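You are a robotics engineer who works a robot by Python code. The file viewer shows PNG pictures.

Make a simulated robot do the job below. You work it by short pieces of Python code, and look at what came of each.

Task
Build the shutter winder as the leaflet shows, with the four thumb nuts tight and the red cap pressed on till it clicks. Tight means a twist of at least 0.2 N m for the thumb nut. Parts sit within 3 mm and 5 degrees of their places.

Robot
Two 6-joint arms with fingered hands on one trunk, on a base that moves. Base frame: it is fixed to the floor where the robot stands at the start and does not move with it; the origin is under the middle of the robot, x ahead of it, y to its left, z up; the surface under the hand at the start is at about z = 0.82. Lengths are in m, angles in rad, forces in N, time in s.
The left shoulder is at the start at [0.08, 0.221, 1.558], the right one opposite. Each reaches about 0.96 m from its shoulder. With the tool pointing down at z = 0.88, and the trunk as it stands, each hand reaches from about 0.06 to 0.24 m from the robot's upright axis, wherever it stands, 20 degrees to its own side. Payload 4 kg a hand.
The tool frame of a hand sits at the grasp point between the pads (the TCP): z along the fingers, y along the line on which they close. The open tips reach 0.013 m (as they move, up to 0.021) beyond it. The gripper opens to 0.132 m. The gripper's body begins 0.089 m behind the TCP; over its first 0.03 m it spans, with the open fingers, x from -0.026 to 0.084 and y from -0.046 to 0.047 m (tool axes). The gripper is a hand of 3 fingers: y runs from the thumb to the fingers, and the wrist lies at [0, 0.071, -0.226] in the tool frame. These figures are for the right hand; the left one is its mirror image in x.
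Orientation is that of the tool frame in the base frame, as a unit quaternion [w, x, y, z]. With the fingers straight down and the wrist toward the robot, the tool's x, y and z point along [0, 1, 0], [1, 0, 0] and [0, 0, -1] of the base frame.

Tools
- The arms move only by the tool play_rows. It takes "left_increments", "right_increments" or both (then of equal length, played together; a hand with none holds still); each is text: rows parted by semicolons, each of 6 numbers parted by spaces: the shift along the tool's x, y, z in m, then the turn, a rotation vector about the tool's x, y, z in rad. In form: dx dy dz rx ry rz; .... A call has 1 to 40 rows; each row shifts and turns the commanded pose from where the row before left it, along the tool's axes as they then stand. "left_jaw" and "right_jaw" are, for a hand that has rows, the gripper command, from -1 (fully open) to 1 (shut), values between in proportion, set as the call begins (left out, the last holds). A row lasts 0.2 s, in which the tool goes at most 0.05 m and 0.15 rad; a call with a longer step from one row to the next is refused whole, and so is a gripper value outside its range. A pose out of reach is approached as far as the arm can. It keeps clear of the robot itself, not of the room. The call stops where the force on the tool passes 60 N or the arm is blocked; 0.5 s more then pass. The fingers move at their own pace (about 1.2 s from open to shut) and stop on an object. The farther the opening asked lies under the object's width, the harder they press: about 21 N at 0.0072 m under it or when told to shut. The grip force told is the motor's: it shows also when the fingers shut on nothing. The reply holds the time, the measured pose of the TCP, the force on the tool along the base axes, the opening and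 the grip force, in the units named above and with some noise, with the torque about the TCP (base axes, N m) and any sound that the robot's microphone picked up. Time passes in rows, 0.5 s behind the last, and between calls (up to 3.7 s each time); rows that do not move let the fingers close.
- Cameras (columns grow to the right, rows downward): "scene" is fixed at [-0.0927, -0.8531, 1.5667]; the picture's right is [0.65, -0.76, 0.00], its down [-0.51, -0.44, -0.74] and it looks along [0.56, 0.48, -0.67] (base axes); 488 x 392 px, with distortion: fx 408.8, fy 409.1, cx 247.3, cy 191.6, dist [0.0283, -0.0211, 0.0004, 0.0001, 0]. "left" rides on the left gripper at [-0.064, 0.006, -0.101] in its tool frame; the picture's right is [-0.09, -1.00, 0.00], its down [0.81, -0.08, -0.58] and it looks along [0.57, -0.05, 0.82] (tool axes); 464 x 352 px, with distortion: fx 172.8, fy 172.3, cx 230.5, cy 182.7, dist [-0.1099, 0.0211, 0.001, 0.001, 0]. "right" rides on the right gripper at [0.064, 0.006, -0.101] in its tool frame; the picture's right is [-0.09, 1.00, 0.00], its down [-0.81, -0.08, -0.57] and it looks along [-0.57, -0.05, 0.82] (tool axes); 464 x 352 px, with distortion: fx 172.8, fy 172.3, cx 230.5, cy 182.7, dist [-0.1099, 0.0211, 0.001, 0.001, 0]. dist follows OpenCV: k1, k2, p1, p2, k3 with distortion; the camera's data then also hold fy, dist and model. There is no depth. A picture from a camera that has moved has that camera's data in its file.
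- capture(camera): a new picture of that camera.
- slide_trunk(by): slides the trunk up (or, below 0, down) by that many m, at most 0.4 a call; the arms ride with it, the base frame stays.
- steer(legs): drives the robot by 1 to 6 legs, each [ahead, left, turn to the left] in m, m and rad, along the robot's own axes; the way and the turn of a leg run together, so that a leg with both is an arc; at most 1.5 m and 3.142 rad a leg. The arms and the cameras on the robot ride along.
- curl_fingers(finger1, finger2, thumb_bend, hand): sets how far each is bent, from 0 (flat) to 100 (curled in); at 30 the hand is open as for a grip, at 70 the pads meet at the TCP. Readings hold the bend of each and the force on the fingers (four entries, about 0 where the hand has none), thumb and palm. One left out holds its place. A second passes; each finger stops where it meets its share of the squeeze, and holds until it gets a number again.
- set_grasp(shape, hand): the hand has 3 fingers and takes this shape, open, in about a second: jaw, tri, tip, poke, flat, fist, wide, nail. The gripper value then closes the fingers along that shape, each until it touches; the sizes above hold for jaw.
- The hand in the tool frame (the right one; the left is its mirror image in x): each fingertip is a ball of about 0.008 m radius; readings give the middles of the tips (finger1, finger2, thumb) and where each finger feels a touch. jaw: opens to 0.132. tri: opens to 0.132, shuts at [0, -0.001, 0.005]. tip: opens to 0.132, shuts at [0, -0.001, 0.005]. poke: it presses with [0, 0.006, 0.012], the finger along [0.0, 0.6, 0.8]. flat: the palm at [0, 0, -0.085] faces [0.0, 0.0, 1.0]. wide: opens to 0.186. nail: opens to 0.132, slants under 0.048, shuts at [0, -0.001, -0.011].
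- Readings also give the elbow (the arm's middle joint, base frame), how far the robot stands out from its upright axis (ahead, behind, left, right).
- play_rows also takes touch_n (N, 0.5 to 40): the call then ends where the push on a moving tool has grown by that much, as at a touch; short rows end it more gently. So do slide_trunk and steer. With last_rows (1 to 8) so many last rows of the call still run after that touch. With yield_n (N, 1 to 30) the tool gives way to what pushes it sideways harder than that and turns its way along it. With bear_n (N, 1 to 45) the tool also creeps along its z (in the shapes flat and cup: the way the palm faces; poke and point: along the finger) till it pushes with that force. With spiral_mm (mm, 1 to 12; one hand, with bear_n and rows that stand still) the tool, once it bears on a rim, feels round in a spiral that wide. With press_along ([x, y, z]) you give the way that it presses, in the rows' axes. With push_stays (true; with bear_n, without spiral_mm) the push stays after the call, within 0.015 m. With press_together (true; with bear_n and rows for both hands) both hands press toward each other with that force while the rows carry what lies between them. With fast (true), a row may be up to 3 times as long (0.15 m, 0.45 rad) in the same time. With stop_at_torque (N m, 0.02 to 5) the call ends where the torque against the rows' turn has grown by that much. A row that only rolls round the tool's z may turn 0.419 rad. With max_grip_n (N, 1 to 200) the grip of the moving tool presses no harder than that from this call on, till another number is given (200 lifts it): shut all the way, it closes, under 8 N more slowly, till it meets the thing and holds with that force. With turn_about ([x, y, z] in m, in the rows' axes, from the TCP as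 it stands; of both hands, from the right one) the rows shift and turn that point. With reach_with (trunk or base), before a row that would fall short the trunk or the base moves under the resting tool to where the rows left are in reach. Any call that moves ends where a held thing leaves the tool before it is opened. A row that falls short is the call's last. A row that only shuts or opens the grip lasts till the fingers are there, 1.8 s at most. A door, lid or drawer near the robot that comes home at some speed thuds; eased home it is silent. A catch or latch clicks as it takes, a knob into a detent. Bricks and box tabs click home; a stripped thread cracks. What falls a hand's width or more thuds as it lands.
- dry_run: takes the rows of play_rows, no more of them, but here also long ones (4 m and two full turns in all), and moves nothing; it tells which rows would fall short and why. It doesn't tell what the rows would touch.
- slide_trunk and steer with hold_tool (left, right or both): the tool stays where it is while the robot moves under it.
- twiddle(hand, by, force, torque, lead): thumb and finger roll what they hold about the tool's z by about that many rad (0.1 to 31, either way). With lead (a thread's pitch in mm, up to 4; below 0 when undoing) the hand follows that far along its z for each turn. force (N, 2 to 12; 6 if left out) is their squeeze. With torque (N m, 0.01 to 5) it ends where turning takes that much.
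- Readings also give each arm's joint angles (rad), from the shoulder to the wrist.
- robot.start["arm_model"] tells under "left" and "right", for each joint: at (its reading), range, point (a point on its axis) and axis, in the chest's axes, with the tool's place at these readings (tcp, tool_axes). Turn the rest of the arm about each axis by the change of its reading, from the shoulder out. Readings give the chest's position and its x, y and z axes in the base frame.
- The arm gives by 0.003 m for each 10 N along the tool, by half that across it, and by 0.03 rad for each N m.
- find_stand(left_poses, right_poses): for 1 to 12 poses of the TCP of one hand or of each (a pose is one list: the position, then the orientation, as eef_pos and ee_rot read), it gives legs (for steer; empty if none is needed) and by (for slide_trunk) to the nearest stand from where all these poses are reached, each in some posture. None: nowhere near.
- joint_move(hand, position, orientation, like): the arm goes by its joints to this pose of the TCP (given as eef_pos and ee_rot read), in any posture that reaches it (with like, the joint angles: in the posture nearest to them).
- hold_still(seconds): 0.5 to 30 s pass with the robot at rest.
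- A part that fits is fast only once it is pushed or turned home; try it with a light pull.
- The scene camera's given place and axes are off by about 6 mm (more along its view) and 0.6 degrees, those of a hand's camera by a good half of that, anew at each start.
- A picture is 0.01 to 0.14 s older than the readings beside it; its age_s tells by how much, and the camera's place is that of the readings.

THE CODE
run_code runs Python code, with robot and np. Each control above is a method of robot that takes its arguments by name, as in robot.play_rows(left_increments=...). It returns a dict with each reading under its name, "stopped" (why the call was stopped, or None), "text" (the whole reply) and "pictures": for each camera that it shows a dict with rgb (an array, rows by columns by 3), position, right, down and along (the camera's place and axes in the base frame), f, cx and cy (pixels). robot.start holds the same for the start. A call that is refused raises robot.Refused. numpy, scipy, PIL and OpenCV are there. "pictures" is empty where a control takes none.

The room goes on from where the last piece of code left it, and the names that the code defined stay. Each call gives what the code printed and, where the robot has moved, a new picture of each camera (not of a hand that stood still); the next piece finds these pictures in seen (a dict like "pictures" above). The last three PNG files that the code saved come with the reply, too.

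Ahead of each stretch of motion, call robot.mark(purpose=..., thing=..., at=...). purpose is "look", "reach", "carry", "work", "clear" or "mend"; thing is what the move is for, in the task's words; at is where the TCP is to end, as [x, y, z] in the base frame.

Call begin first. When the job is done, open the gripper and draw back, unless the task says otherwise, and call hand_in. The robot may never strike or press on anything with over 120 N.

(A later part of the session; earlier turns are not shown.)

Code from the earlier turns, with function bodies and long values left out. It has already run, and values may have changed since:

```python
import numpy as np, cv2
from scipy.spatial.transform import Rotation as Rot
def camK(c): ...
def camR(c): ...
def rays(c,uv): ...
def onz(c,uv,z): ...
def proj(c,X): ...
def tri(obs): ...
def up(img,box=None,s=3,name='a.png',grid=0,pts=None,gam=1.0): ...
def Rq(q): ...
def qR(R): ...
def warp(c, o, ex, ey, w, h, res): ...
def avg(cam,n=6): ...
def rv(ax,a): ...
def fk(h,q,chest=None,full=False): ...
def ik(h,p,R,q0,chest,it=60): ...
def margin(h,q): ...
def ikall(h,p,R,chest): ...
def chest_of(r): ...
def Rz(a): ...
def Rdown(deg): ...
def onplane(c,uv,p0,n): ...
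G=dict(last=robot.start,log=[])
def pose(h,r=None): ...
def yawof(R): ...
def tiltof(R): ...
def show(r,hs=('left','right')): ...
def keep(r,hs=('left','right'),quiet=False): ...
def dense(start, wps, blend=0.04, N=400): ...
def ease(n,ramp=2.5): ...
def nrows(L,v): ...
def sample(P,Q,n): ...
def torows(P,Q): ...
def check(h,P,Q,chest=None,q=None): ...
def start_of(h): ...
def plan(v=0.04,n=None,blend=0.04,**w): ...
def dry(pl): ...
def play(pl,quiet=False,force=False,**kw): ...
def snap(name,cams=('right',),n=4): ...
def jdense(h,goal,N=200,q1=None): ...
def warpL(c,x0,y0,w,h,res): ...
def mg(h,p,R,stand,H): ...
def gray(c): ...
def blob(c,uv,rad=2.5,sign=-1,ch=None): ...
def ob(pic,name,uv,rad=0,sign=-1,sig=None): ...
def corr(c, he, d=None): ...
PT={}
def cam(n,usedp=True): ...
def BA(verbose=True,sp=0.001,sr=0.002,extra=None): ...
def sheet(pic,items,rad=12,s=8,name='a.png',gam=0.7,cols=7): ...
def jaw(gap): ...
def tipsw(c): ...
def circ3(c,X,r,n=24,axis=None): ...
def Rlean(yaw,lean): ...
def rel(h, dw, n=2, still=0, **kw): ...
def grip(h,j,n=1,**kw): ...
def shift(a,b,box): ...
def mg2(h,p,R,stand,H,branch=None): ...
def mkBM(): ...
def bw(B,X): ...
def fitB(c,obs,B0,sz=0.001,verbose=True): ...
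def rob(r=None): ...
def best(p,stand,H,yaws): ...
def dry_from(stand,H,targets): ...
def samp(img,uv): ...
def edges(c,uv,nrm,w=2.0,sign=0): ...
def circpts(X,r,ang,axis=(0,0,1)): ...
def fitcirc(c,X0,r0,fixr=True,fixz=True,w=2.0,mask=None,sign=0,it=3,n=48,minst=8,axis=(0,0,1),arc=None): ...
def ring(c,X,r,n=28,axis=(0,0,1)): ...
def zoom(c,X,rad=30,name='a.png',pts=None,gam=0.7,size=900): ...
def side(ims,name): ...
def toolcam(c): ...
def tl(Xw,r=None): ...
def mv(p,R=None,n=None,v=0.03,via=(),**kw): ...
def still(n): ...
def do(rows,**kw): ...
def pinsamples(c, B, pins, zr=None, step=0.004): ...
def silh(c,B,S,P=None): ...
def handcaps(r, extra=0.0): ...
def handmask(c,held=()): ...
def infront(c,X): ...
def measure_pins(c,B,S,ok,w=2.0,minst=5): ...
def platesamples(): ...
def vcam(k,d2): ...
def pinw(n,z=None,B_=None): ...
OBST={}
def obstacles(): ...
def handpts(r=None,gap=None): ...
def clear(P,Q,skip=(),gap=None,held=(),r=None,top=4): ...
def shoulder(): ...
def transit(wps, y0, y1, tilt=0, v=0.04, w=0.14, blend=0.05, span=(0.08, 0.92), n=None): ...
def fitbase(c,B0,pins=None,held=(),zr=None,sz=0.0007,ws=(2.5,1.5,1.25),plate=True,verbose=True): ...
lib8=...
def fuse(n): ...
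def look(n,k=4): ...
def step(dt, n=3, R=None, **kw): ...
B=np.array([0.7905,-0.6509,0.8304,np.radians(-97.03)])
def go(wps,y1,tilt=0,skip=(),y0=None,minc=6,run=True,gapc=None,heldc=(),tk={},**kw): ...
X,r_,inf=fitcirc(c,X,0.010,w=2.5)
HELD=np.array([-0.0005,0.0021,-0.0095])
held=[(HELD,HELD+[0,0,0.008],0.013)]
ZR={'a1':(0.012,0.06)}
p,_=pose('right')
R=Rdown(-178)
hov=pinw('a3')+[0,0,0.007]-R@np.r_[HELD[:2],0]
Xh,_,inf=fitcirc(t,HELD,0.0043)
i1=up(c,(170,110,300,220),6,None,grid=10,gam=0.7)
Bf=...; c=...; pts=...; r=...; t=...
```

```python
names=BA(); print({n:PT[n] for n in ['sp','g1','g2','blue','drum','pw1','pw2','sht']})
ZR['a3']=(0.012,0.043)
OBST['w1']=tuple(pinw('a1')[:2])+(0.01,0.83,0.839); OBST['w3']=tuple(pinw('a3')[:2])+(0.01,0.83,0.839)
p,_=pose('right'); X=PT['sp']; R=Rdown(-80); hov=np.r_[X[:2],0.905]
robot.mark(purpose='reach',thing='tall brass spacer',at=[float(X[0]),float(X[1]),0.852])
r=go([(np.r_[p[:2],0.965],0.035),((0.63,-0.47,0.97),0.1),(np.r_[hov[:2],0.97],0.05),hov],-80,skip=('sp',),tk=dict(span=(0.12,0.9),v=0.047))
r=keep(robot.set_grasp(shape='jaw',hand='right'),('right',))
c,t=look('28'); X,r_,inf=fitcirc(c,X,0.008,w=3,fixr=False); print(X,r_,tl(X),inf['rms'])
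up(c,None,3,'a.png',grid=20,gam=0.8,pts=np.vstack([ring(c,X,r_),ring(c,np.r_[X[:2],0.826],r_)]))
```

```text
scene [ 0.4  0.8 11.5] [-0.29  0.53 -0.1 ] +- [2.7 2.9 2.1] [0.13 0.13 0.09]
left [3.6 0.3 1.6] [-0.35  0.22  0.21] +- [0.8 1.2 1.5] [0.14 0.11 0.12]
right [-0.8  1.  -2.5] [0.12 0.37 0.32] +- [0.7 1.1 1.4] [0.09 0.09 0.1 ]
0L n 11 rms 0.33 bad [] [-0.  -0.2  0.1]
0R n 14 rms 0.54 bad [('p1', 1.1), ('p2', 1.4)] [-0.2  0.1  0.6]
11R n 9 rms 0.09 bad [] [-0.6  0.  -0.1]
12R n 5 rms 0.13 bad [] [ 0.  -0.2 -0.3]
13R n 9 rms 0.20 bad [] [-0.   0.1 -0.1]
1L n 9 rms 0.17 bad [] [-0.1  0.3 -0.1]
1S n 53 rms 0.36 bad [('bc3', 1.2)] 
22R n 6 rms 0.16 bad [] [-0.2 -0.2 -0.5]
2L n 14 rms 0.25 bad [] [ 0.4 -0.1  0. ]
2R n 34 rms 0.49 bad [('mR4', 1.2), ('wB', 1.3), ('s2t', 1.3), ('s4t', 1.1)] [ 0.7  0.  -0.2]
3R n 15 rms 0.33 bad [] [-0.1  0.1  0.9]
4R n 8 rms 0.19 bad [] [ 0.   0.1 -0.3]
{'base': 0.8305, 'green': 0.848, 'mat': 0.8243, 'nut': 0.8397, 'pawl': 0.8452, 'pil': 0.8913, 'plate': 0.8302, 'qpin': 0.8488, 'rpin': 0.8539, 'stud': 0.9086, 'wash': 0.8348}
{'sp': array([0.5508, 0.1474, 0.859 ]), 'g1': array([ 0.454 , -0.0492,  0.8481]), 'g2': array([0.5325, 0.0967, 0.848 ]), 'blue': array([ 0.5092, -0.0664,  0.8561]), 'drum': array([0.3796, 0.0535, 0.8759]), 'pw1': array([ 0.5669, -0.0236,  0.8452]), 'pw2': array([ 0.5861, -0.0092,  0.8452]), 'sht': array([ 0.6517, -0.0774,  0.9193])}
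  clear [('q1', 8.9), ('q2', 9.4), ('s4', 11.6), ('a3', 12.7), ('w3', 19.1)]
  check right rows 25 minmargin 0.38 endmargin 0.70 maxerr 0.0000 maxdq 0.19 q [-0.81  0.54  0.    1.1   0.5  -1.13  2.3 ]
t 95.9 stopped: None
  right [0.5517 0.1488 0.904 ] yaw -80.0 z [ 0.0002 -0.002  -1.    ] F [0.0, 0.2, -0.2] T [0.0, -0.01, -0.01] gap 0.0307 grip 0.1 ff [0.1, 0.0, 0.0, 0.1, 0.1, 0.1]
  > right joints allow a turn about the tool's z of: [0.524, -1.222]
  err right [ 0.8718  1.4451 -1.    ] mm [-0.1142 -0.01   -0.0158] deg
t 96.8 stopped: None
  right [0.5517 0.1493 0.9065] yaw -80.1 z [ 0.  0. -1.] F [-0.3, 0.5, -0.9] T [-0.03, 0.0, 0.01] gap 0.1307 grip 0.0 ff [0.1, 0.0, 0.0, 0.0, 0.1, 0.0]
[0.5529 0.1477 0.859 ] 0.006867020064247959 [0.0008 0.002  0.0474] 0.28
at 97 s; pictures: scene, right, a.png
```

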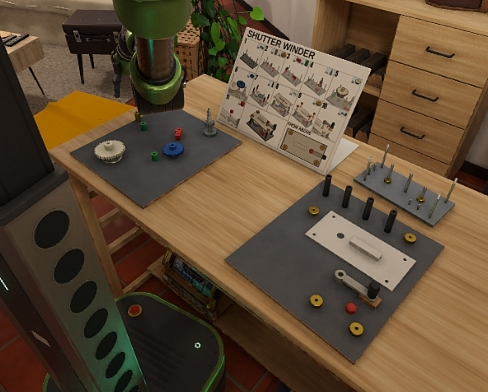

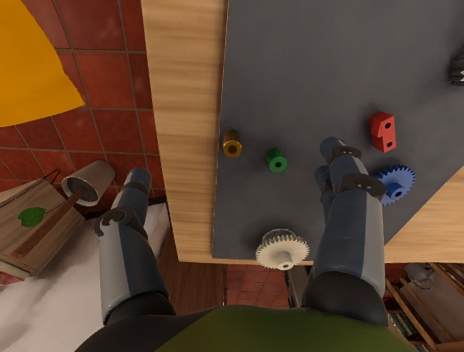

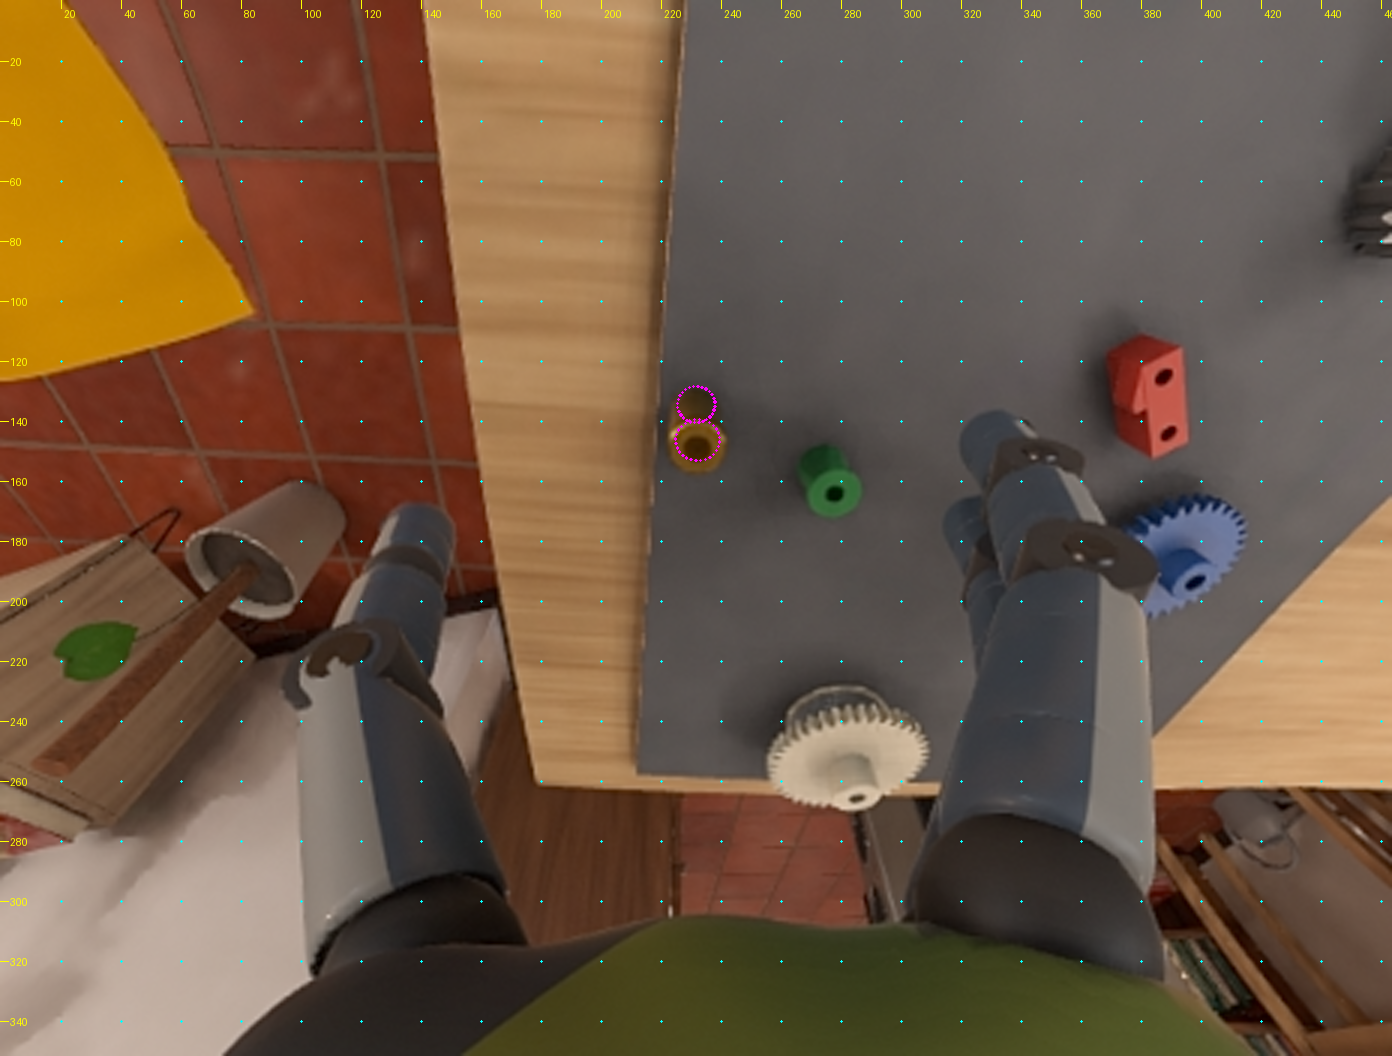

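```python
X,r_,inf=fitcirc(c,onz(c,(231.7,148.4),0.859),0.0043,w=1.5); X2,r2,inf2=fitcirc(c,X,0.0085,w=1.5,fixr=False); print(X,inf['rms'],X2,r2,inf2['rms'])
ob('28R','sp',proj(c,X),sig=0.3); ob('28R','g2',(277.6,164),3.8); ob('28R','pw2',(387.3,125),4); ob('28R','pw1',(389,144),3.8); ob('28R','blue',(397.6,193.6),4); ob('28R','drum',(285.2,265.7),3)
R=Rdown(-74); tg=np.r_[X[:2],0.856]-R@[0,0.002,0]
pl=plan(right=[(tg,R)],n=9); print(clear(pl['right'][0][5:],pl['right'][1][5:],skip=('sp',),gap=0.036))
r=play(pl,right_jaw=jaw(0.032),touch_n=4)
c,t=look('29'); X,r_,inf=fitcirc(c,X,0.0043,w=2); X2,r2,inf2=fitcirc(c,X,r2,w=1.5,fixr=False); print(tl(X),inf['rms'],tl(X2),r2,r['right_fingertips'])
up(c,(170,120,300,220),8,'a.png',grid=10,gam=0.7,pts=np.vstack([ring(c,X,0.0043),ring(c,X,r2),ring(c,np.r_[X[:2],0.826],r2)]))
```

```text
[0.55   0.1476 0.859 ] 0.08 [0.5507 0.1477 0.859 ] 0.008877209426701244 0.15
[('g2', 7.9), ('table', 14.8), ('pawl', 97.3), ('drum', 119.2)]
  check right rows 9 minmargin 0.70 endmargin 0.85 maxerr 0.0000 maxdq 0.04 q [-0.8   0.58  0.    0.89  0.6  -1.05  2.1 ]
t 99.5 stopped: None
  right [0.55   0.1473 0.8545] yaw -73.9 z [ 0.0023 -0.0017 -1.    ] F [0.2, -0.8, -0.7] T [0.02, 0.03, 0.0] gap 0.0312 grip 0.1 ff [0.0, 0.0, 0.0, 0.0, 0.1, 0.1]
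  > right joints allow a turn about the tool's z of: [0.524, -0.698]
  err right [ 0.5446 -2.2621 -1.5   ] mm [-0.0975 -0.1294  0.0981] deg
[-0.0006  0.0011 -0.0043] 0.13 [ 0.      0.001  -0.0043] 0.008859740822730281 [[0.0114, 0.0237, 0.0054], [-0.0121, 0.0244, 0.0038], [-0.0009, -0.0255, 0.0044]]
at 100 s; pictures: scene, right, a.png
```

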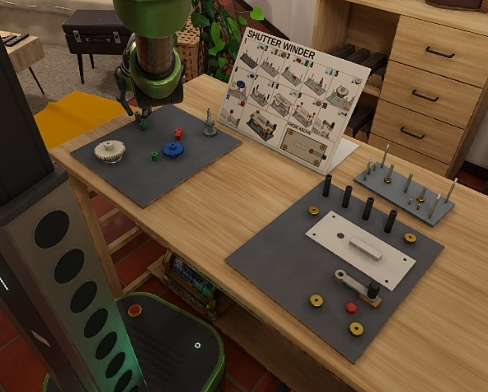

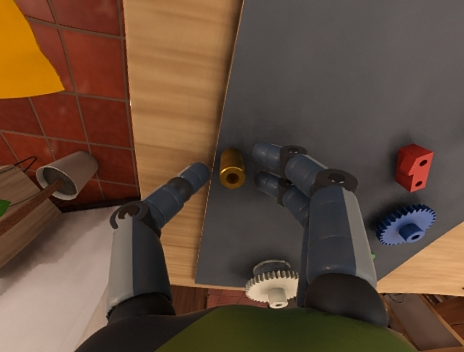

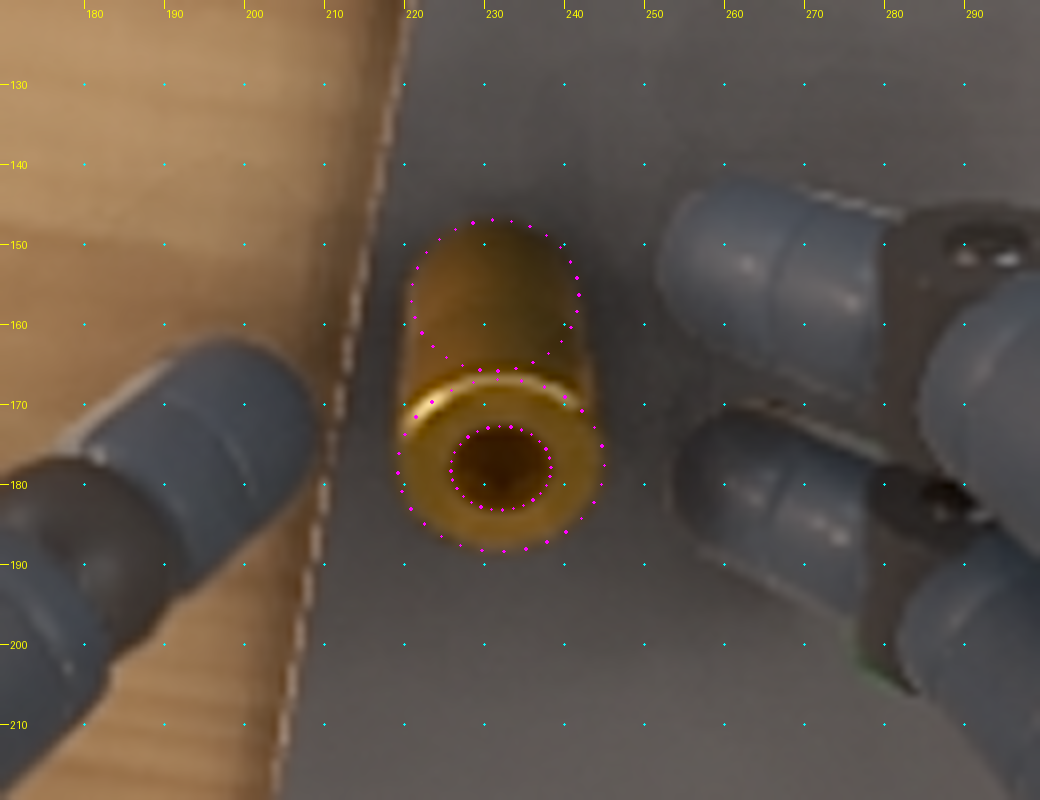

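```python
def heldcyl(t,zt,L,ro,rh,x0=(0,0.001),arc=(-70,70),w=2.5):
    # top hole centre and bottom centre of a held upright cylinder, in the tool frame
    Xt,_,i1=fitcirc(t,[x0[0],x0[1],zt],rh,w=w)
    Xb,_,i2=fitcirc(t,[Xt[0],Xt[1],zt+L],ro,w=w,arc=arc,n=30,minst=3)
    print('  top',np.round(Xt*1000,1),i1['rms'],'bottom',np.round(Xb*1000,1),i2['rms'],i2['n'])
    return Xt,Xb,np.vstack([ring(t,Xt,rh),ring(t,Xb,ro)])
zt=tl(X)[2]
r=grip('right',1.0,1,max_grip_n=10)
robot.mark(purpose='carry',thing='tall brass spacer',at=[float(v) for v in pinw('a2',0.03)])
r=rel('right',(0,0,0.03),3); print(r['right_fingertips'])
c,t=look('30'); Xt,Xb,pts=heldcyl(t,zt,0.033,0.009,0.0043)
up(c,(170,120,300,220),8,'a.png',grid=10,gam=0.7,pts=pts)
```

```text
t 101.4 stopped: None
  right [0.55   0.1472 0.8542] yaw -73.9 z [ 0.0023 -0.0017 -1.    ] F [0.3, -0.5, -0.7] T [-0.01, 0.0, -0.04] gap 0.0087 grip 6.8 ff [4.2, 4.4, 0.0, 0.1, 7.1, 0.0]
  > right joints allow a turn about the tool's z of: [0.524, -0.698]
t 102.6 stopped: None
  right [0.5499 0.1493 0.8834] yaw -73.9 z [ 0.0023 -0.0017 -1.    ] F [0.3, 0.4, -1.6] T [0.02, 0.04, 0.01] gap 0.0087 grip 7.0 ff [4.4, 4.3, 0.1, 0.1, 7.0, 0.0]
  > right joints allow a turn about the tool's z of: [0.524, -0.873]
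[[0.0117, 0.0108, 0.0052], [-0.0119, 0.0114, 0.0053], [0.0002, -0.0127, 0.0048]]
  top [-1.4  3.1 -4.3] 0.14 bottom [-1.8  1.9 28.7] 0.19 25
at 103 s; pictures: scene, right, a.png
```

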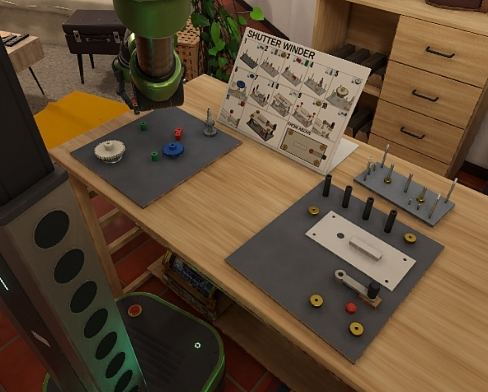

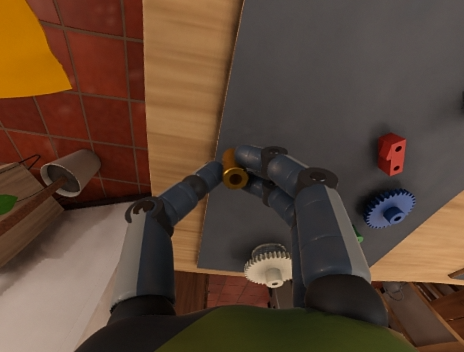

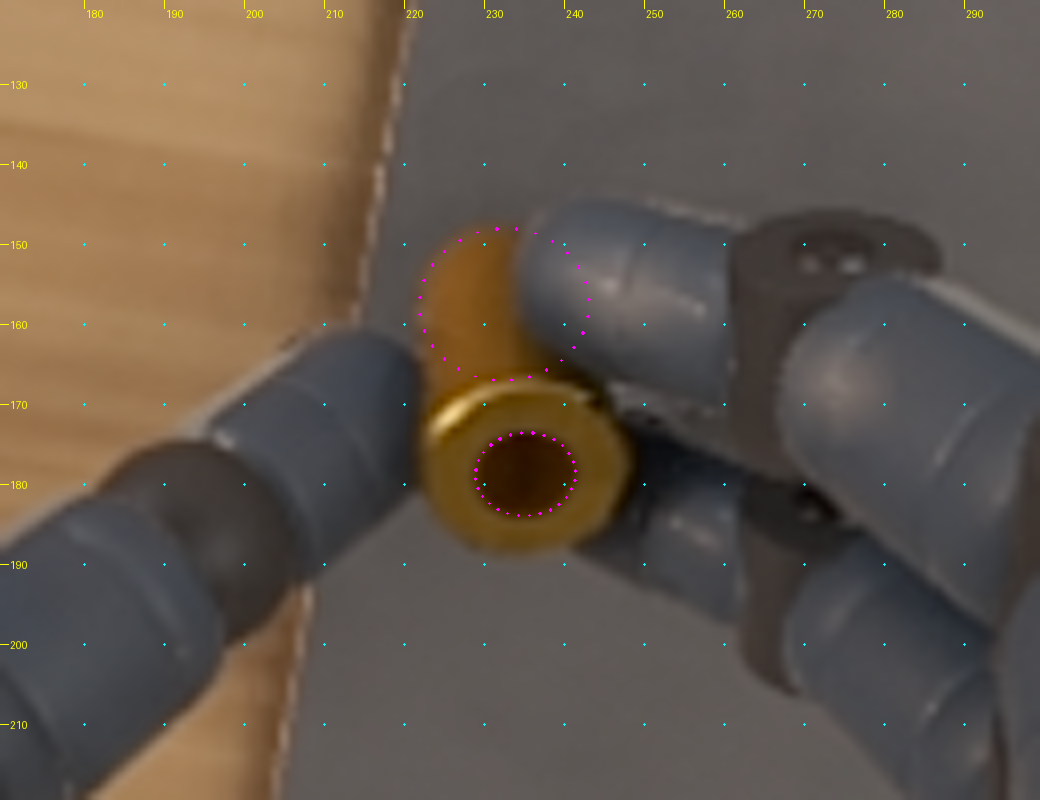

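```python
del OBST['sp']
HB=Xb+[0.0006,0,0]; held=[(Xt,Xb,0.012)]
p,_=pose('right'); R=Rdown(-174); hov=pinw('a2')+[0,0,0.008]-R@HB
r=go([(np.r_[p[:2],0.99],0.06),((0.63,-0.47,0.99),0.1),(np.r_[hov[:2],0.975],0.035),hov],-174,skip=('a2',),heldc=[(Xb-[0,0,0.008],0.012)],tk=dict(span=(0.1,0.87),v=0.047))
c,t=look('31'); Bf,pts=fitbase(c,B,held=held,zr=ZR); Xt,Xb,p2=heldcyl(t,zt,0.033,0.009,0.0043,x0=Xt)
print('pin in tool',tl(pinw('a2',B_=Bf)))
up(c,(150,80,330,230),7,'a.png',grid=10,gam=0.7,pts=np.vstack([pts,p2]))
```

```text
clear [('table', 23.6), ('g2', 32.4), ('a1', 39.9), ('a3', 40.3), ('s1', 54.0)]
  check right rows 24 minmargin 0.32 endmargin 0.52 maxerr 0.0000 maxdq 0.19 q [ 0.72  0.43  0.    1.34  0.41 -1.21  2.48]
t 103.9 stopped: stopped in row 5 (right hand): the held thing left the tool; the commanded pose is now the measured one
  right [0.55   0.1353 0.9653] yaw -74.5 z [ 0.004   0.0005 -1.    ] F [0.2, -0.7, -0.6] T [-0.12, 0.02, -0.01] gap 0.0003 grip 6.3 ff [0.0, 0.0, 0.0, 0.0, 0.1, 0.1]
  > right joints allow a turn about the tool's z of: [0.524, -1.92]
  > stopped in row 5 (right hand): the held thing left the tool; the commanded pose is now the measured one
  err right [-242.005   791.1938   35.1581] mm [-0.1744 -0.1937 99.5147] deg
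Traceback (most recent call last):
  File "code50", line 6, in <module>
    c,t=look('31'); Bf,pts=fitbase(c,B,held=held,zr=ZR); Xt,Xb,p2=heldcyl(t,zt,0.033,0.009,0.0043,x0=Xt)
                           ~~~~~~~^^^^^^^^^^^^^^^^^^^^^
IndexError: too many indices for array: array is 1-dimensional, but 2 were indexed
at 104 s; pictures: scene, right
```

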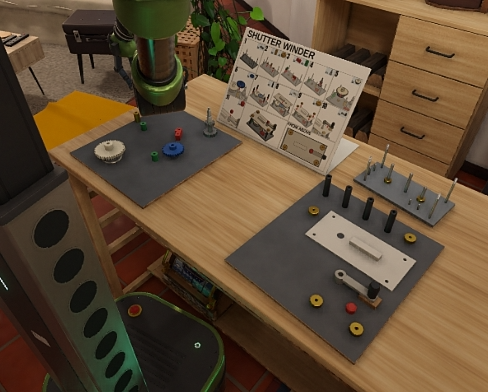

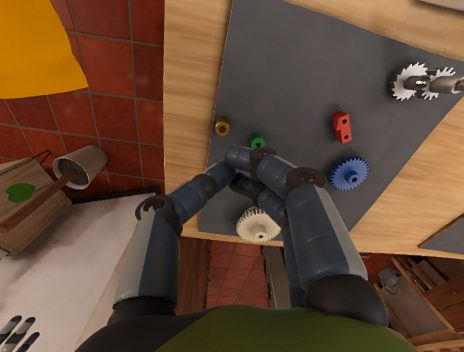

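```python
c=fuse('31R'); print(G['last']['text'])
X,r_,inf=fitcirc(c,onz(c,(222.3,128.3),0.859),0.0043,w=1.5); print(X,inf['rms'],PT['sp'])
i1=zoom(c,X,25,None,pts=np.vstack([ring(c,X,0.009),ring(c,np.r_[X[:2],0.826],0.009)]),size=700)
s=avg('scene',8)
side([i1,up(s,(125,100,165,140),14,None,gam=0.7)],'a.png')
for r_ in G['log'][-4:]: print(r_['t'],r_['right_bend'],r_['right_fingertips'],r_['right_finger_force'],[ (k,v) for k,v in r_.items() if 'touch' in k or 'sound' in k])
```

```text
t: 103.9
left_eef_pos: [0.052, 0.5325, 0.9784]
left_ee_rot: [-0.001, 0.813, 0.582, -0.001]
left_ft_force: [-0.3, -0.4, -0.7]
left_torque: [-0.01, 0.0, 0.02]
left_finger_gap: 0.1317
left_finger_force: 0.1
left_shape: jaw
left_bend: [30.0, 30.0, 30.0]
left_finger forces: [0.0, 0.0, 0.0, 0.0, 0.0, 0.0]
left_fingertips: [[-0.0121, 0.0735, 0.0043], [0.0119, 0.0742, 0.0045], [-0.0002, -0.0748, 0.0043]]
left_joint angles: [1.489, 0.312, 0.0, 1.672, -0.621, -1.623, -2.162]
left_elbow: [0.1567, 0.1817, 1.1019]
right_eef_pos: [0.55, 0.1353, 0.9653]
right_ee_rot: [0.0, 0.991, 0.135, 0.002]
right_ft_force: [0.2, -0.7, -0.6]
right_torque: [-0.12, 0.02, -0.01]
right_finger_gap: 0.0003
right_finger_force: 6.3
right_shape: jaw
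right_bend: [71.0, 71.0, 70.0]
right_finger forces: [0.0, 0.0, 0.0, 0.0, 0.1, 0.1]
right_fingertips: [[0.0123, 0.0055, 0.0066], [-0.0121, 0.0061, 0.0052], [-0.0001, -0.0071, 0.0038]]
right_joint angles: [-0.792, 0.515, 0.0, 1.318, 0.515, -1.354, 2.3]
right_elbow: [0.3828, -0.2209, 1.1416]
right joints allow a turn about the tool's z of: [0.524, -1.92]
trunk travel left (down, up): [-0.701, 0.139]
robot x, y, heading: [0.1384, -0.2005, 0.204]
stands out: [0.559, 0.29, 0.788, 0.319]
chest position: [0.1403, -0.1988, 1.4488]
chest axes: [[0.9804, 0.197, -0.0016], [-0.197, 0.9804, -0.0021], [0.0011, 0.0023, 1.0]]
stopped in row 5 (right hand): the held thing left the tool; the commanded pose is now the measured one
[0.5481 0.1467 0.859 ] 0.1 [0.5508 0.1474 0.859 ]
99.5 [60.0, 60.0, 60.0] [[0.0114, 0.0237, 0.0054], [-0.0121, 0.0244, 0.0038], [-0.0009, -0.0255, 0.0044]] 0.1 []
101.4 [68.0, 67.0, 67.0] [[0.0122, 0.0114, 0.0049], [-0.0119, 0.0114, 0.0053], [0.0002, -0.0127, 0.0048]] 6.8 [('right_touch', [[0.0052, 0.0089, 0.005], [-0.0075, 0.0083, 0.0048], [0.001, -0.006, 0.0036]])]
102.6 [68.0, 67.0, 67.0] [[0.0117, 0.0108, 0.0052], [-0.0119, 0.0114, 0.0053], [0.0002, -0.0127, 0.0048]] 7.0 [('right_touch', [[0.0065, 0.0084, 0.0046], [-0.0072, 0.0094, 0.0057], [0.0014, -0.0057, 0.004]])]
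103.9 [71.0, 71.0, 70.0] [[0.0123, 0.0055, 0.0066], [-0.0121, 0.0061, 0.0052], [-0.0001, -0.0071, 0.0038]] 6.3 []
at 104 s; pictures: a.png
```

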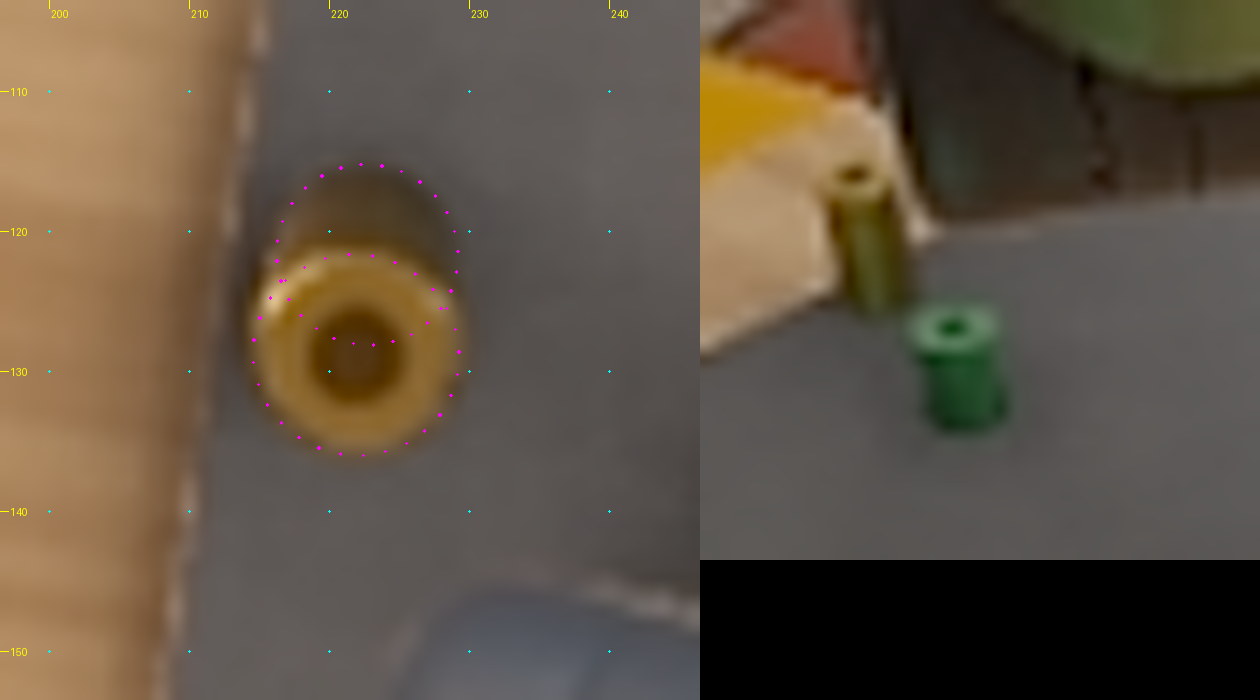

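```python
X=X+[0.0005,0,0]
R=Rdown(-68); tg=np.r_[X[:2],0.848]-R@[0,0.002,0]
robot.mark(purpose='mend',thing='tall brass spacer',at=[float(v) for v in tg])
pl=plan(right=[(np.r_[tg[:2],0.90],R,0.03),(np.r_[tg[:2],0.875],R)],n=7); r=play(pl,right_jaw=jaw(0.031))
c,t=look('32'); X,r_,inf=fitcirc(c,X,0.0089,w=2); print(X,tl(X),inf['rms'])
tg=np.r_[X[:2],0.848]-R@[0,0.002,0]
pl=plan(right=[(tg,R)],n=5); print(clear(*pl['right']))
r=play(pl,touch_n=3)
c,t=look('33'); X,r_,inf=fitcirc(c,X,0.0089,w=2); print(X,tl(X),inf['rms']); zt=tl(X)[2]
up(c,(170,120,300,220),8,'a.png',grid=10,gam=0.7,pts=np.vstack([ring(c,X,0.009),ring(c,np.r_[X[:2],0.826],0.009)]))
```

```text
check right rows 7 minmargin 0.67 endmargin 0.86 maxerr 0.0000 maxdq 0.08 q [-0.79  0.58  0.    0.93  0.62 -1.15  2.02]
t 106.4 stopped: None
  right [0.5463 0.1483 0.8757] yaw -68.2 z [ 0.0032  0.0047 -1.    ] F [0.5, -1.2, -0.6] T [-0.02, 0.02, 0.0] gap 0.031 grip 0.0 ff [0.0, 0.0, 0.0, 0.0, 0.0, 0.1]
  > right joints allow a turn about the tool's z of: [0.698, -0.873]
  err right [-1.5381 -0.2829  0.7   ] mm [ 0.2687 -0.1812 -0.2116] deg
[0.5483 0.1476 0.859 ] [0.0006 0.0015 0.0157] 0.14
[('g2', 5.8), ('table', 6.3), ('pawl', 95.0), ('drum', 121.3)]
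  check right rows 5 minmargin 0.77 endmargin 0.77 maxerr 0.0000 maxdq 0.05 q [-0.79  0.61  0.    0.81  0.65 -1.07  1.96]
t 108.2 stopped: None
  right [0.5471 0.1484 0.8484] yaw -68.1 z [-0.0004  0.002  -1.    ] F [0.0, 0.5, 0.0] T [0.0, 0.01, -0.02] gap 0.031 grip 0.1 ff [0.1, 0.1, 0.0, 0.0, 0.0, 0.1]
  > right joints allow a turn about the tool's z of: [0.698, -0.524]
  err right [-0.4696 -1.0784  0.4   ] mm [ 0.1125  0.0219 -0.0991] deg
[0.5477 0.1473 0.859 ] [-0.0005  0.0008 -0.0106] 0.17
at 108 s; pictures: scene, right, a.png
```

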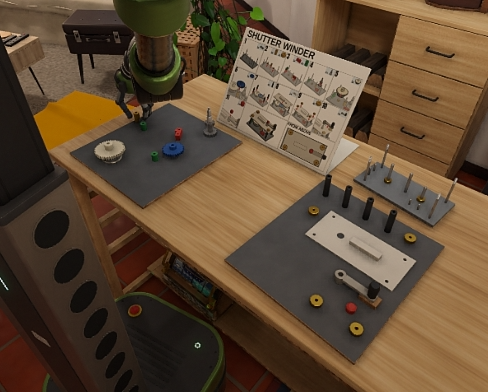

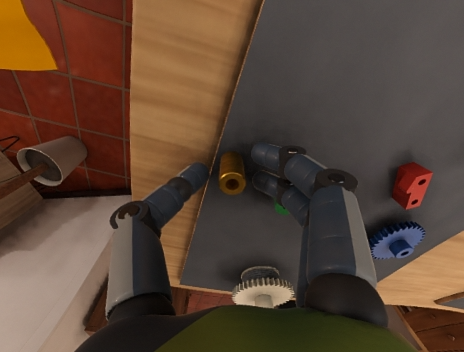

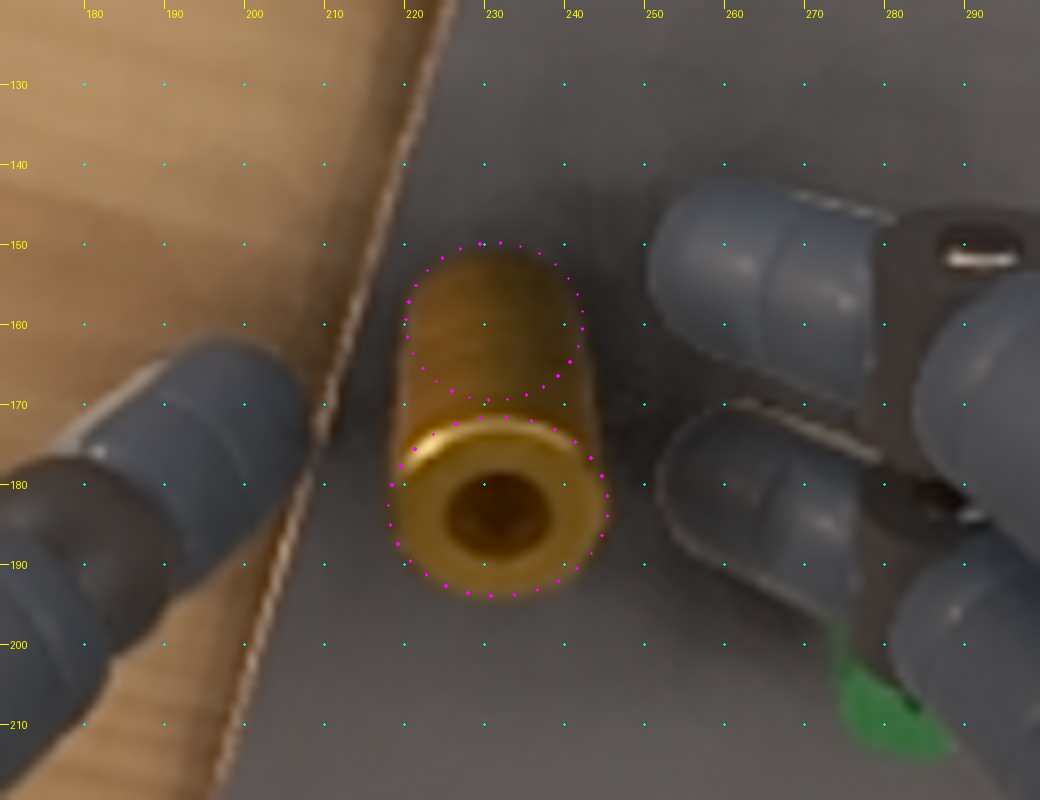

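```python
r=grip('right',1.0,1,max_grip_n=200); print(r['right_fingertips'],r.get('right_touch'))
c,t=look('34'); Xt,Xb,pts=heldcyl(t,zt,0.033,0.009,0.0043); i1=up(c,(195,135,275,215),7,None,grid=10,gam=0.7,pts=pts)
r=rel('right',(0,0,0.010),2,5); print(r['right_fingertips'],r.get('right_touch'))
c,t=look('35'); Xt,Xb,pts=heldcyl(t,zt,0.033,0.009,0.0043); i2=up(c,(195,135,275,215),7,None,grid=10,gam=0.7,pts=pts)
side([i1,i2],'a.png')
```

```text
t 110.0 stopped: None
  right [0.547  0.1483 0.848 ] yaw -68.2 z [ 0.0016  0.0023 -1.    ] F [0.2, -0.1, -0.5] T [0.02, 0.02, 0.0] gap 0.0079 grip 21.3 ff [11.2, 11.7, 0.0, 0.1, 20.8, 0.1]
  > right joints allow a turn about the tool's z of: [0.698, -0.524]
[[0.0117, 0.0106, 0.0046], [-0.0118, 0.0092, 0.0057], [0.0001, -0.0109, 0.003]] [[0.0079, 0.0082, 0.0053], [-0.0067, 0.0065, 0.0049], [-0.0005, -0.0049, 0.0029]]
  top [  1.    0.4 -10.6] 0.46 bottom [-1.8 -0.1 22.4] 0.24 17
t 111.4 stopped: None
  right [0.5472 0.1481 0.8581] yaw -68.2 z [ 0.0016  0.0023 -1.    ] F [-0.6, 0.1, -0.5] T [0.03, 0.01, 0.03] gap 0.0079 grip 21.1 ff [11.2, 11.5, 0.0, 0.0, 20.6, 0.0]
  > right joints allow a turn about the tool's z of: [0.698, -0.698]
[[0.0117, 0.0106, 0.0046], [-0.0118, 0.0092, 0.0057], [0.0001, -0.0109, 0.003]] [[0.0084, 0.0071, 0.0049], [-0.0083, 0.0049, 0.0057], [0.0003, -0.0048, 0.0038]]
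  top [  0.6  -0.5 -10.6] 0.38 bottom [-1.8 -0.6 22.4] 0.42 20
at 111 s; pictures: scene, right, a.png
```

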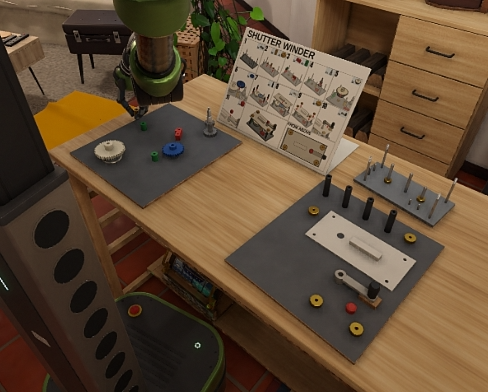

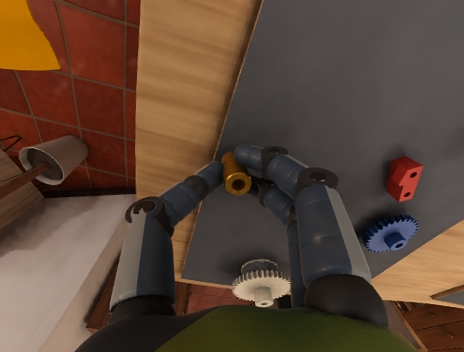

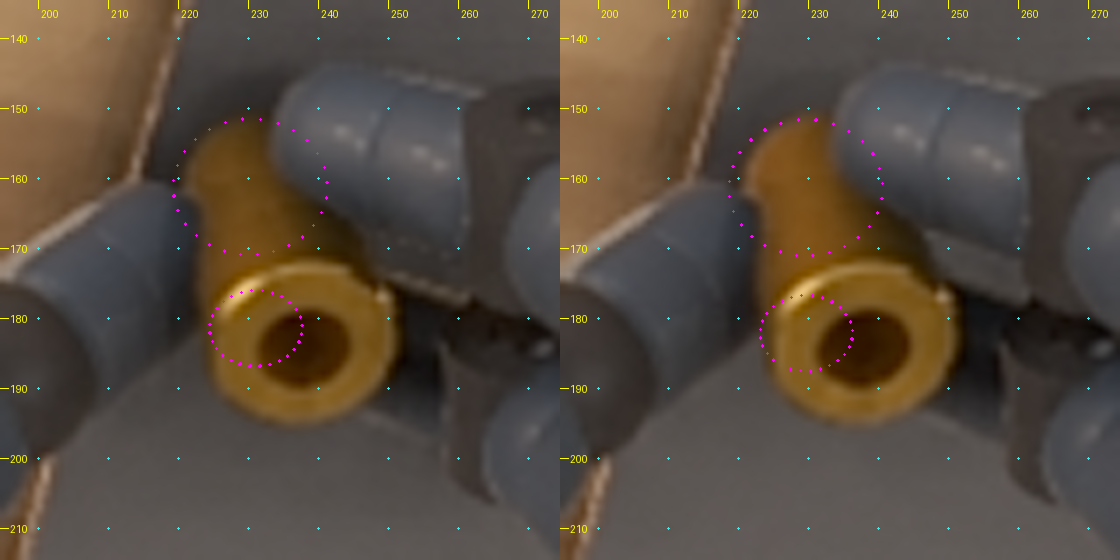

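```python
def heldcyl(t,zt,L,ro,rh,uvt,uvb=None,arc=(-100,40),axis=None,w=1.5,outer=None):
    Xt=onz(t,uvt,zt); Xb=onz(t,uvb,zt+L) if uvb is not None else Xt+[0,0,L]
    for k in range(2):
        ax=(Xb-Xt)/np.linalg.norm(Xb-Xt)
        Xt,_,i1=fitcirc(t,Xt,outer or rh,w=w,axis=ax); Xb,_,i2=fitcirc(t,Xb,ro,w=w,arc=arc,n=30,minst=3,axis=ax)
    ax=(Xb-Xt)/np.linalg.norm(Xb-Xt)
    print('  top',np.round(Xt*1000,1),i1['rms'],'bottom',np.round(Xb*1000,1),i2['rms'],i2['n'],'lean',np.round(np.degrees(ax[:2]),1))
    return Xt,Xb,np.vstack([ring(t,Xt,rh,axis=ax),ring(t,Xb,ro,axis=ax),ring(t,Xt,ro,axis=ax)])
def align(ax):
    # tool-frame rotation that makes the held axis ax the new 'down'
    ax=np.array(ax)/np.linalg.norm(ax); k=np.cross(ax,[0,0,1.]); return Rot.from_rotvec(k/max(np.linalg.norm(k),1e-9)*np.arcsin(np.linalg.norm(k))).as_matrix()
Xt,Xb,pts=heldcyl(t,zt,0.033,0.0089,0.0043,(237.5,184),(232.5,161),arc=(-90,10),outer=0.0089)
up(c,(195,135,275,215),10,'a.png',grid=10,gam=0.7,pts=pts)
lib8=lib8.replace("span=(0.08,0.92),n=None):","span=(0.08,0.92),n=None,E=None):").replace("@Rdown(y))\n","@Rdown(y)@(np.eye(3) if E is None else Rot.from_rotvec(Rot.from_matrix(E).as_rotvec()*tt).as_matrix()))\n")
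open('lib8.py','w').write(lib8); _O=dict(OBST); exec(lib8); OBST.update(_O)
```

```text
top [ -1.1   4.8 -10.6] 0.28 bottom [-1.3  1.  22.4] 0.05 30 lean [-0.4 -6.7]
at 111 s; pictures: a.png
```

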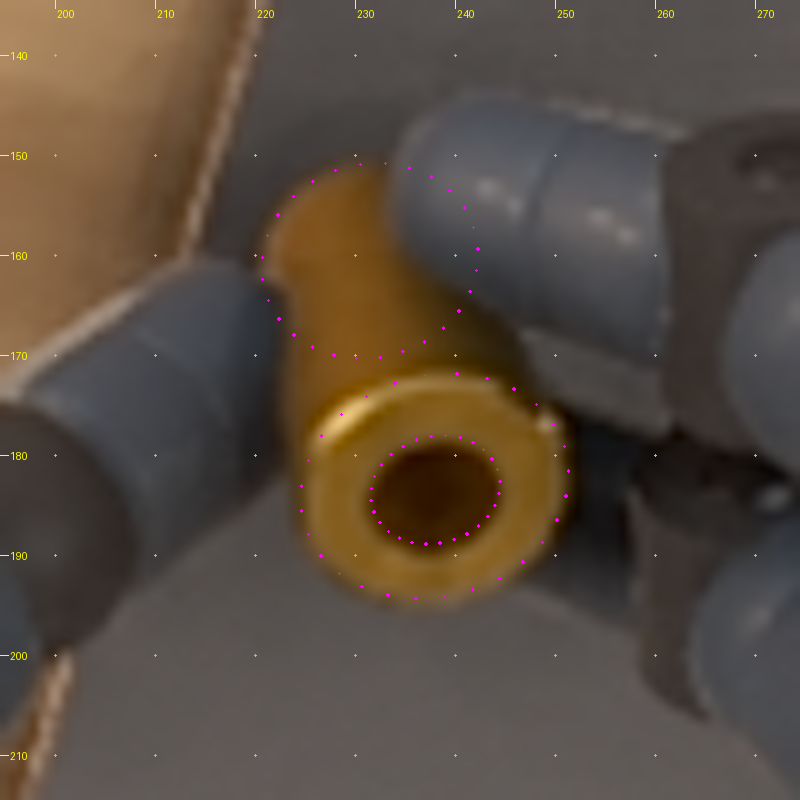

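```python
E=align(Xb-Xt); HB=Xb+[0.0004,0,0]; held=[(Xt,Xb,0.012)]
robot.mark(purpose='carry',thing='tall brass spacer',at=[float(v) for v in pinw('a2',0.024)])
p,_=pose('right'); R=Rdown(-182)@E; hov=pinw('a2')+[0,0,0.008]-R@HB
r=go([(np.r_[p[:2],0.98],0.05),((0.63,-0.47,0.985),0.1),(np.r_[hov[:2],0.97],0.035),hov],-182,skip=('a2',),heldc=[(Xb-[0,0,0.008],0.012)],tk=dict(span=(0.1,0.87),v=0.04,E=E))
if not r['stopped']:
    c,t=look('36'); Bf,pts=fitbase(c,B,held=held,zr=ZR); Xt,Xb,p2=heldcyl(t,zt,0.033,0.0089,0.0043,proj(t,Xt),proj(t,Xb),arc=(-90,10),outer=0.0089)
    p,R=pose('right'); print('pin - bottom (world)',pinw('a2',B_=Bf)-(p+R@Xb),'axis',R@(Xb-Xt)/0.033)
    up(c,(150,80,330,230),7,'a.png',grid=10,gam=0.7,pts=np.vstack([pts,p2]))
```

```text
clear [('table', 4.5), ('g2', 13.6), ('a1', 38.9), ('a3', 40.2), ('s1', 57.5)]
  check right rows 28 minmargin 0.19 endmargin 0.33 maxerr 0.0000 maxdq 0.17 q [ 0.67  0.49  0.    1.25  0.25 -1.21  2.67]
t 118.2 stopped: None
  right [ 0.7978 -0.6543  0.9236] yaw 178.2 z [-0.1145 -0.0081 -0.9934] F [-0.7, 0.4, -1.5] T [-0.02, -0.01, 0.01] gap 0.0072 grip 20.8 ff [11.6, 10.9, 0.0, 0.0, 19.0, 0.0]
  > right joints allow a turn about the tool's z of: [0.175, -1.745]
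  err right [4.2333 1.4477 0.0535] mm [-0.2886 -0.1014  0.2317] deg
  base [ 0.7899 -0.6504  0.8304] -97.07 d [-0.6  0.5  0. ] sd [0.04 0.04 0.7 ] n 214 med 0.67
  top [ -1.2   3.3 -10.6] 0.23 bottom [-1.1  1.1 22.4] 0.09 30 lean [ 0.1 -3.7]
pin - bottom (world) [-0.0046 -0.0011 -0.0088] axis [-0.0506 -0.0115 -1.0008]
at 118 s; pictures: scene, right, a.png
```

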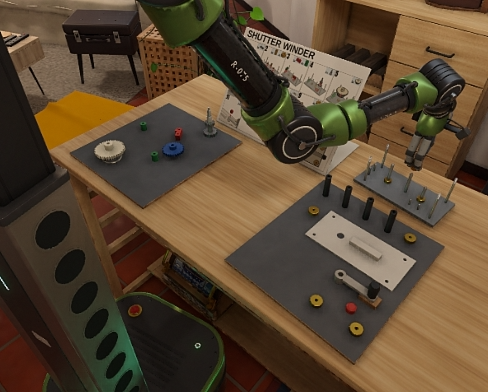

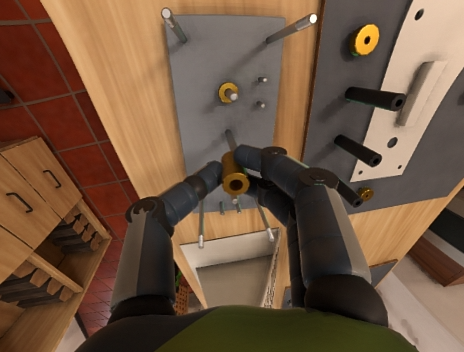

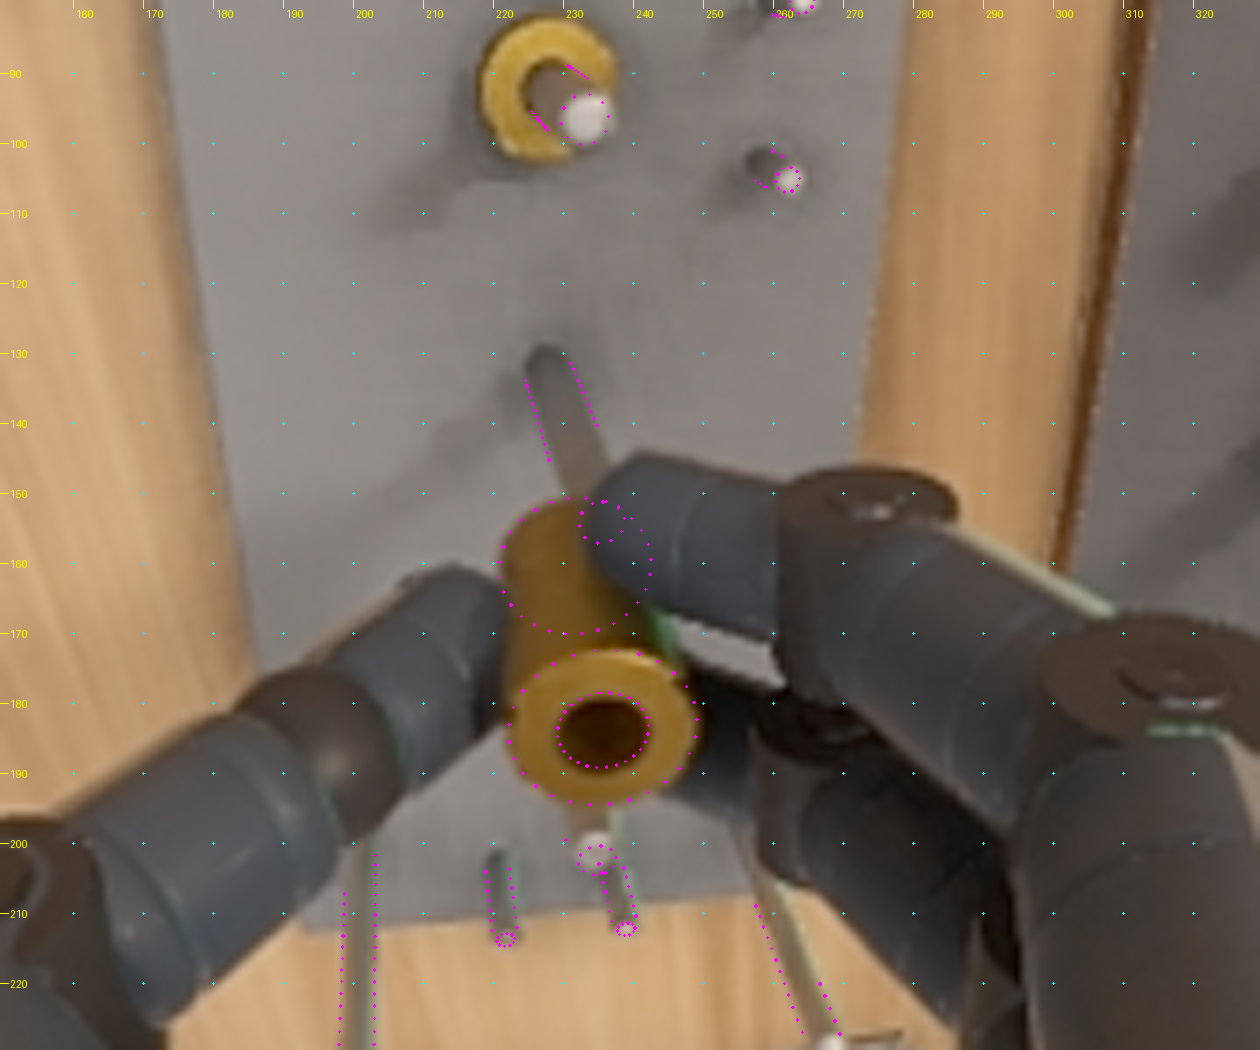

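```python
def aimpose(Xb,ax,target,dz,gain=1.0):
    p,R=pose('right'); a=R@(np.array(ax)/np.linalg.norm(ax)); k=np.cross(a,[0,0,-1.]); R2=Rot.from_rotvec(k*gain).as_matrix()@R
    return np.array(target)+[0,0,dz]-R2@Xb,R2
def offs(Xb,Xt,target):
    p,R=pose('right'); d=np.array(target)-(p+R@Xb); a=R@(Xb-Xt); a/=np.linalg.norm(a)
    print('  target - foot mm',np.round(d*1000,1),'lean deg',np.round(np.degrees(a[:2]),1)); return d
r=mv(*aimpose(Xb+[0.0004,0,0],Xb-Xt,pinw('a2',B_=Bf),0.003),n=4)
c,t=look('37'); Bf,pts=fitbase(c,B,held=held,zr=ZR); Xt,Xb,p2=heldcyl(t,zt,0.033,0.0089,0.0043,proj(t,Xt),proj(t,Xb),arc=(-90,10),outer=0.0089)
d=offs(Xb+[0.0004,0,0],Xt,pinw('a2',B_=Bf))
up(c,(150,80,330,230),7,'a.png',grid=10,gam=0.7,pts=np.vstack([pts,p2]))
```

```text
check right rows 4 minmargin 0.32 endmargin 0.35 maxerr 0.0000 maxdq 0.02 q [ 0.68  0.45  0.    1.29  0.29 -1.17  2.65]
t 119.5 stopped: None
  right [ 0.7916 -0.6541  0.9203] yaw 178.3 z [-0.0734  0.0067 -0.9973] F [0.0, 0.3, -1.2] T [0.02, 0.01, 0.03] gap 0.0072 grip 21.4 ff [11.7, 11.0, 0.0, 0.0, 19.0, 0.0]
  > right joints allow a turn about the tool's z of: [0.175, -1.92]
  err right [-0.3817  1.1229  1.6131] mm [0.1865 0.4943 0.0603] deg
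  base [ 0.7906 -0.6508  0.8304] -97.0 d [0.1 0.1 0. ] sd [0.04 0.04 0.7 ] n 225 med 0.73
  top [ -1.3   3.3 -10.6] 0.2 bottom [-0.9  1.2 22.4] 0.11 28 lean [ 0.6 -3.5]
  target - foot mm [ 0.4 -1.2 -4.1] lean deg [-0.7 -1. ]
at 119 s; pictures: scene, right, a.png
```

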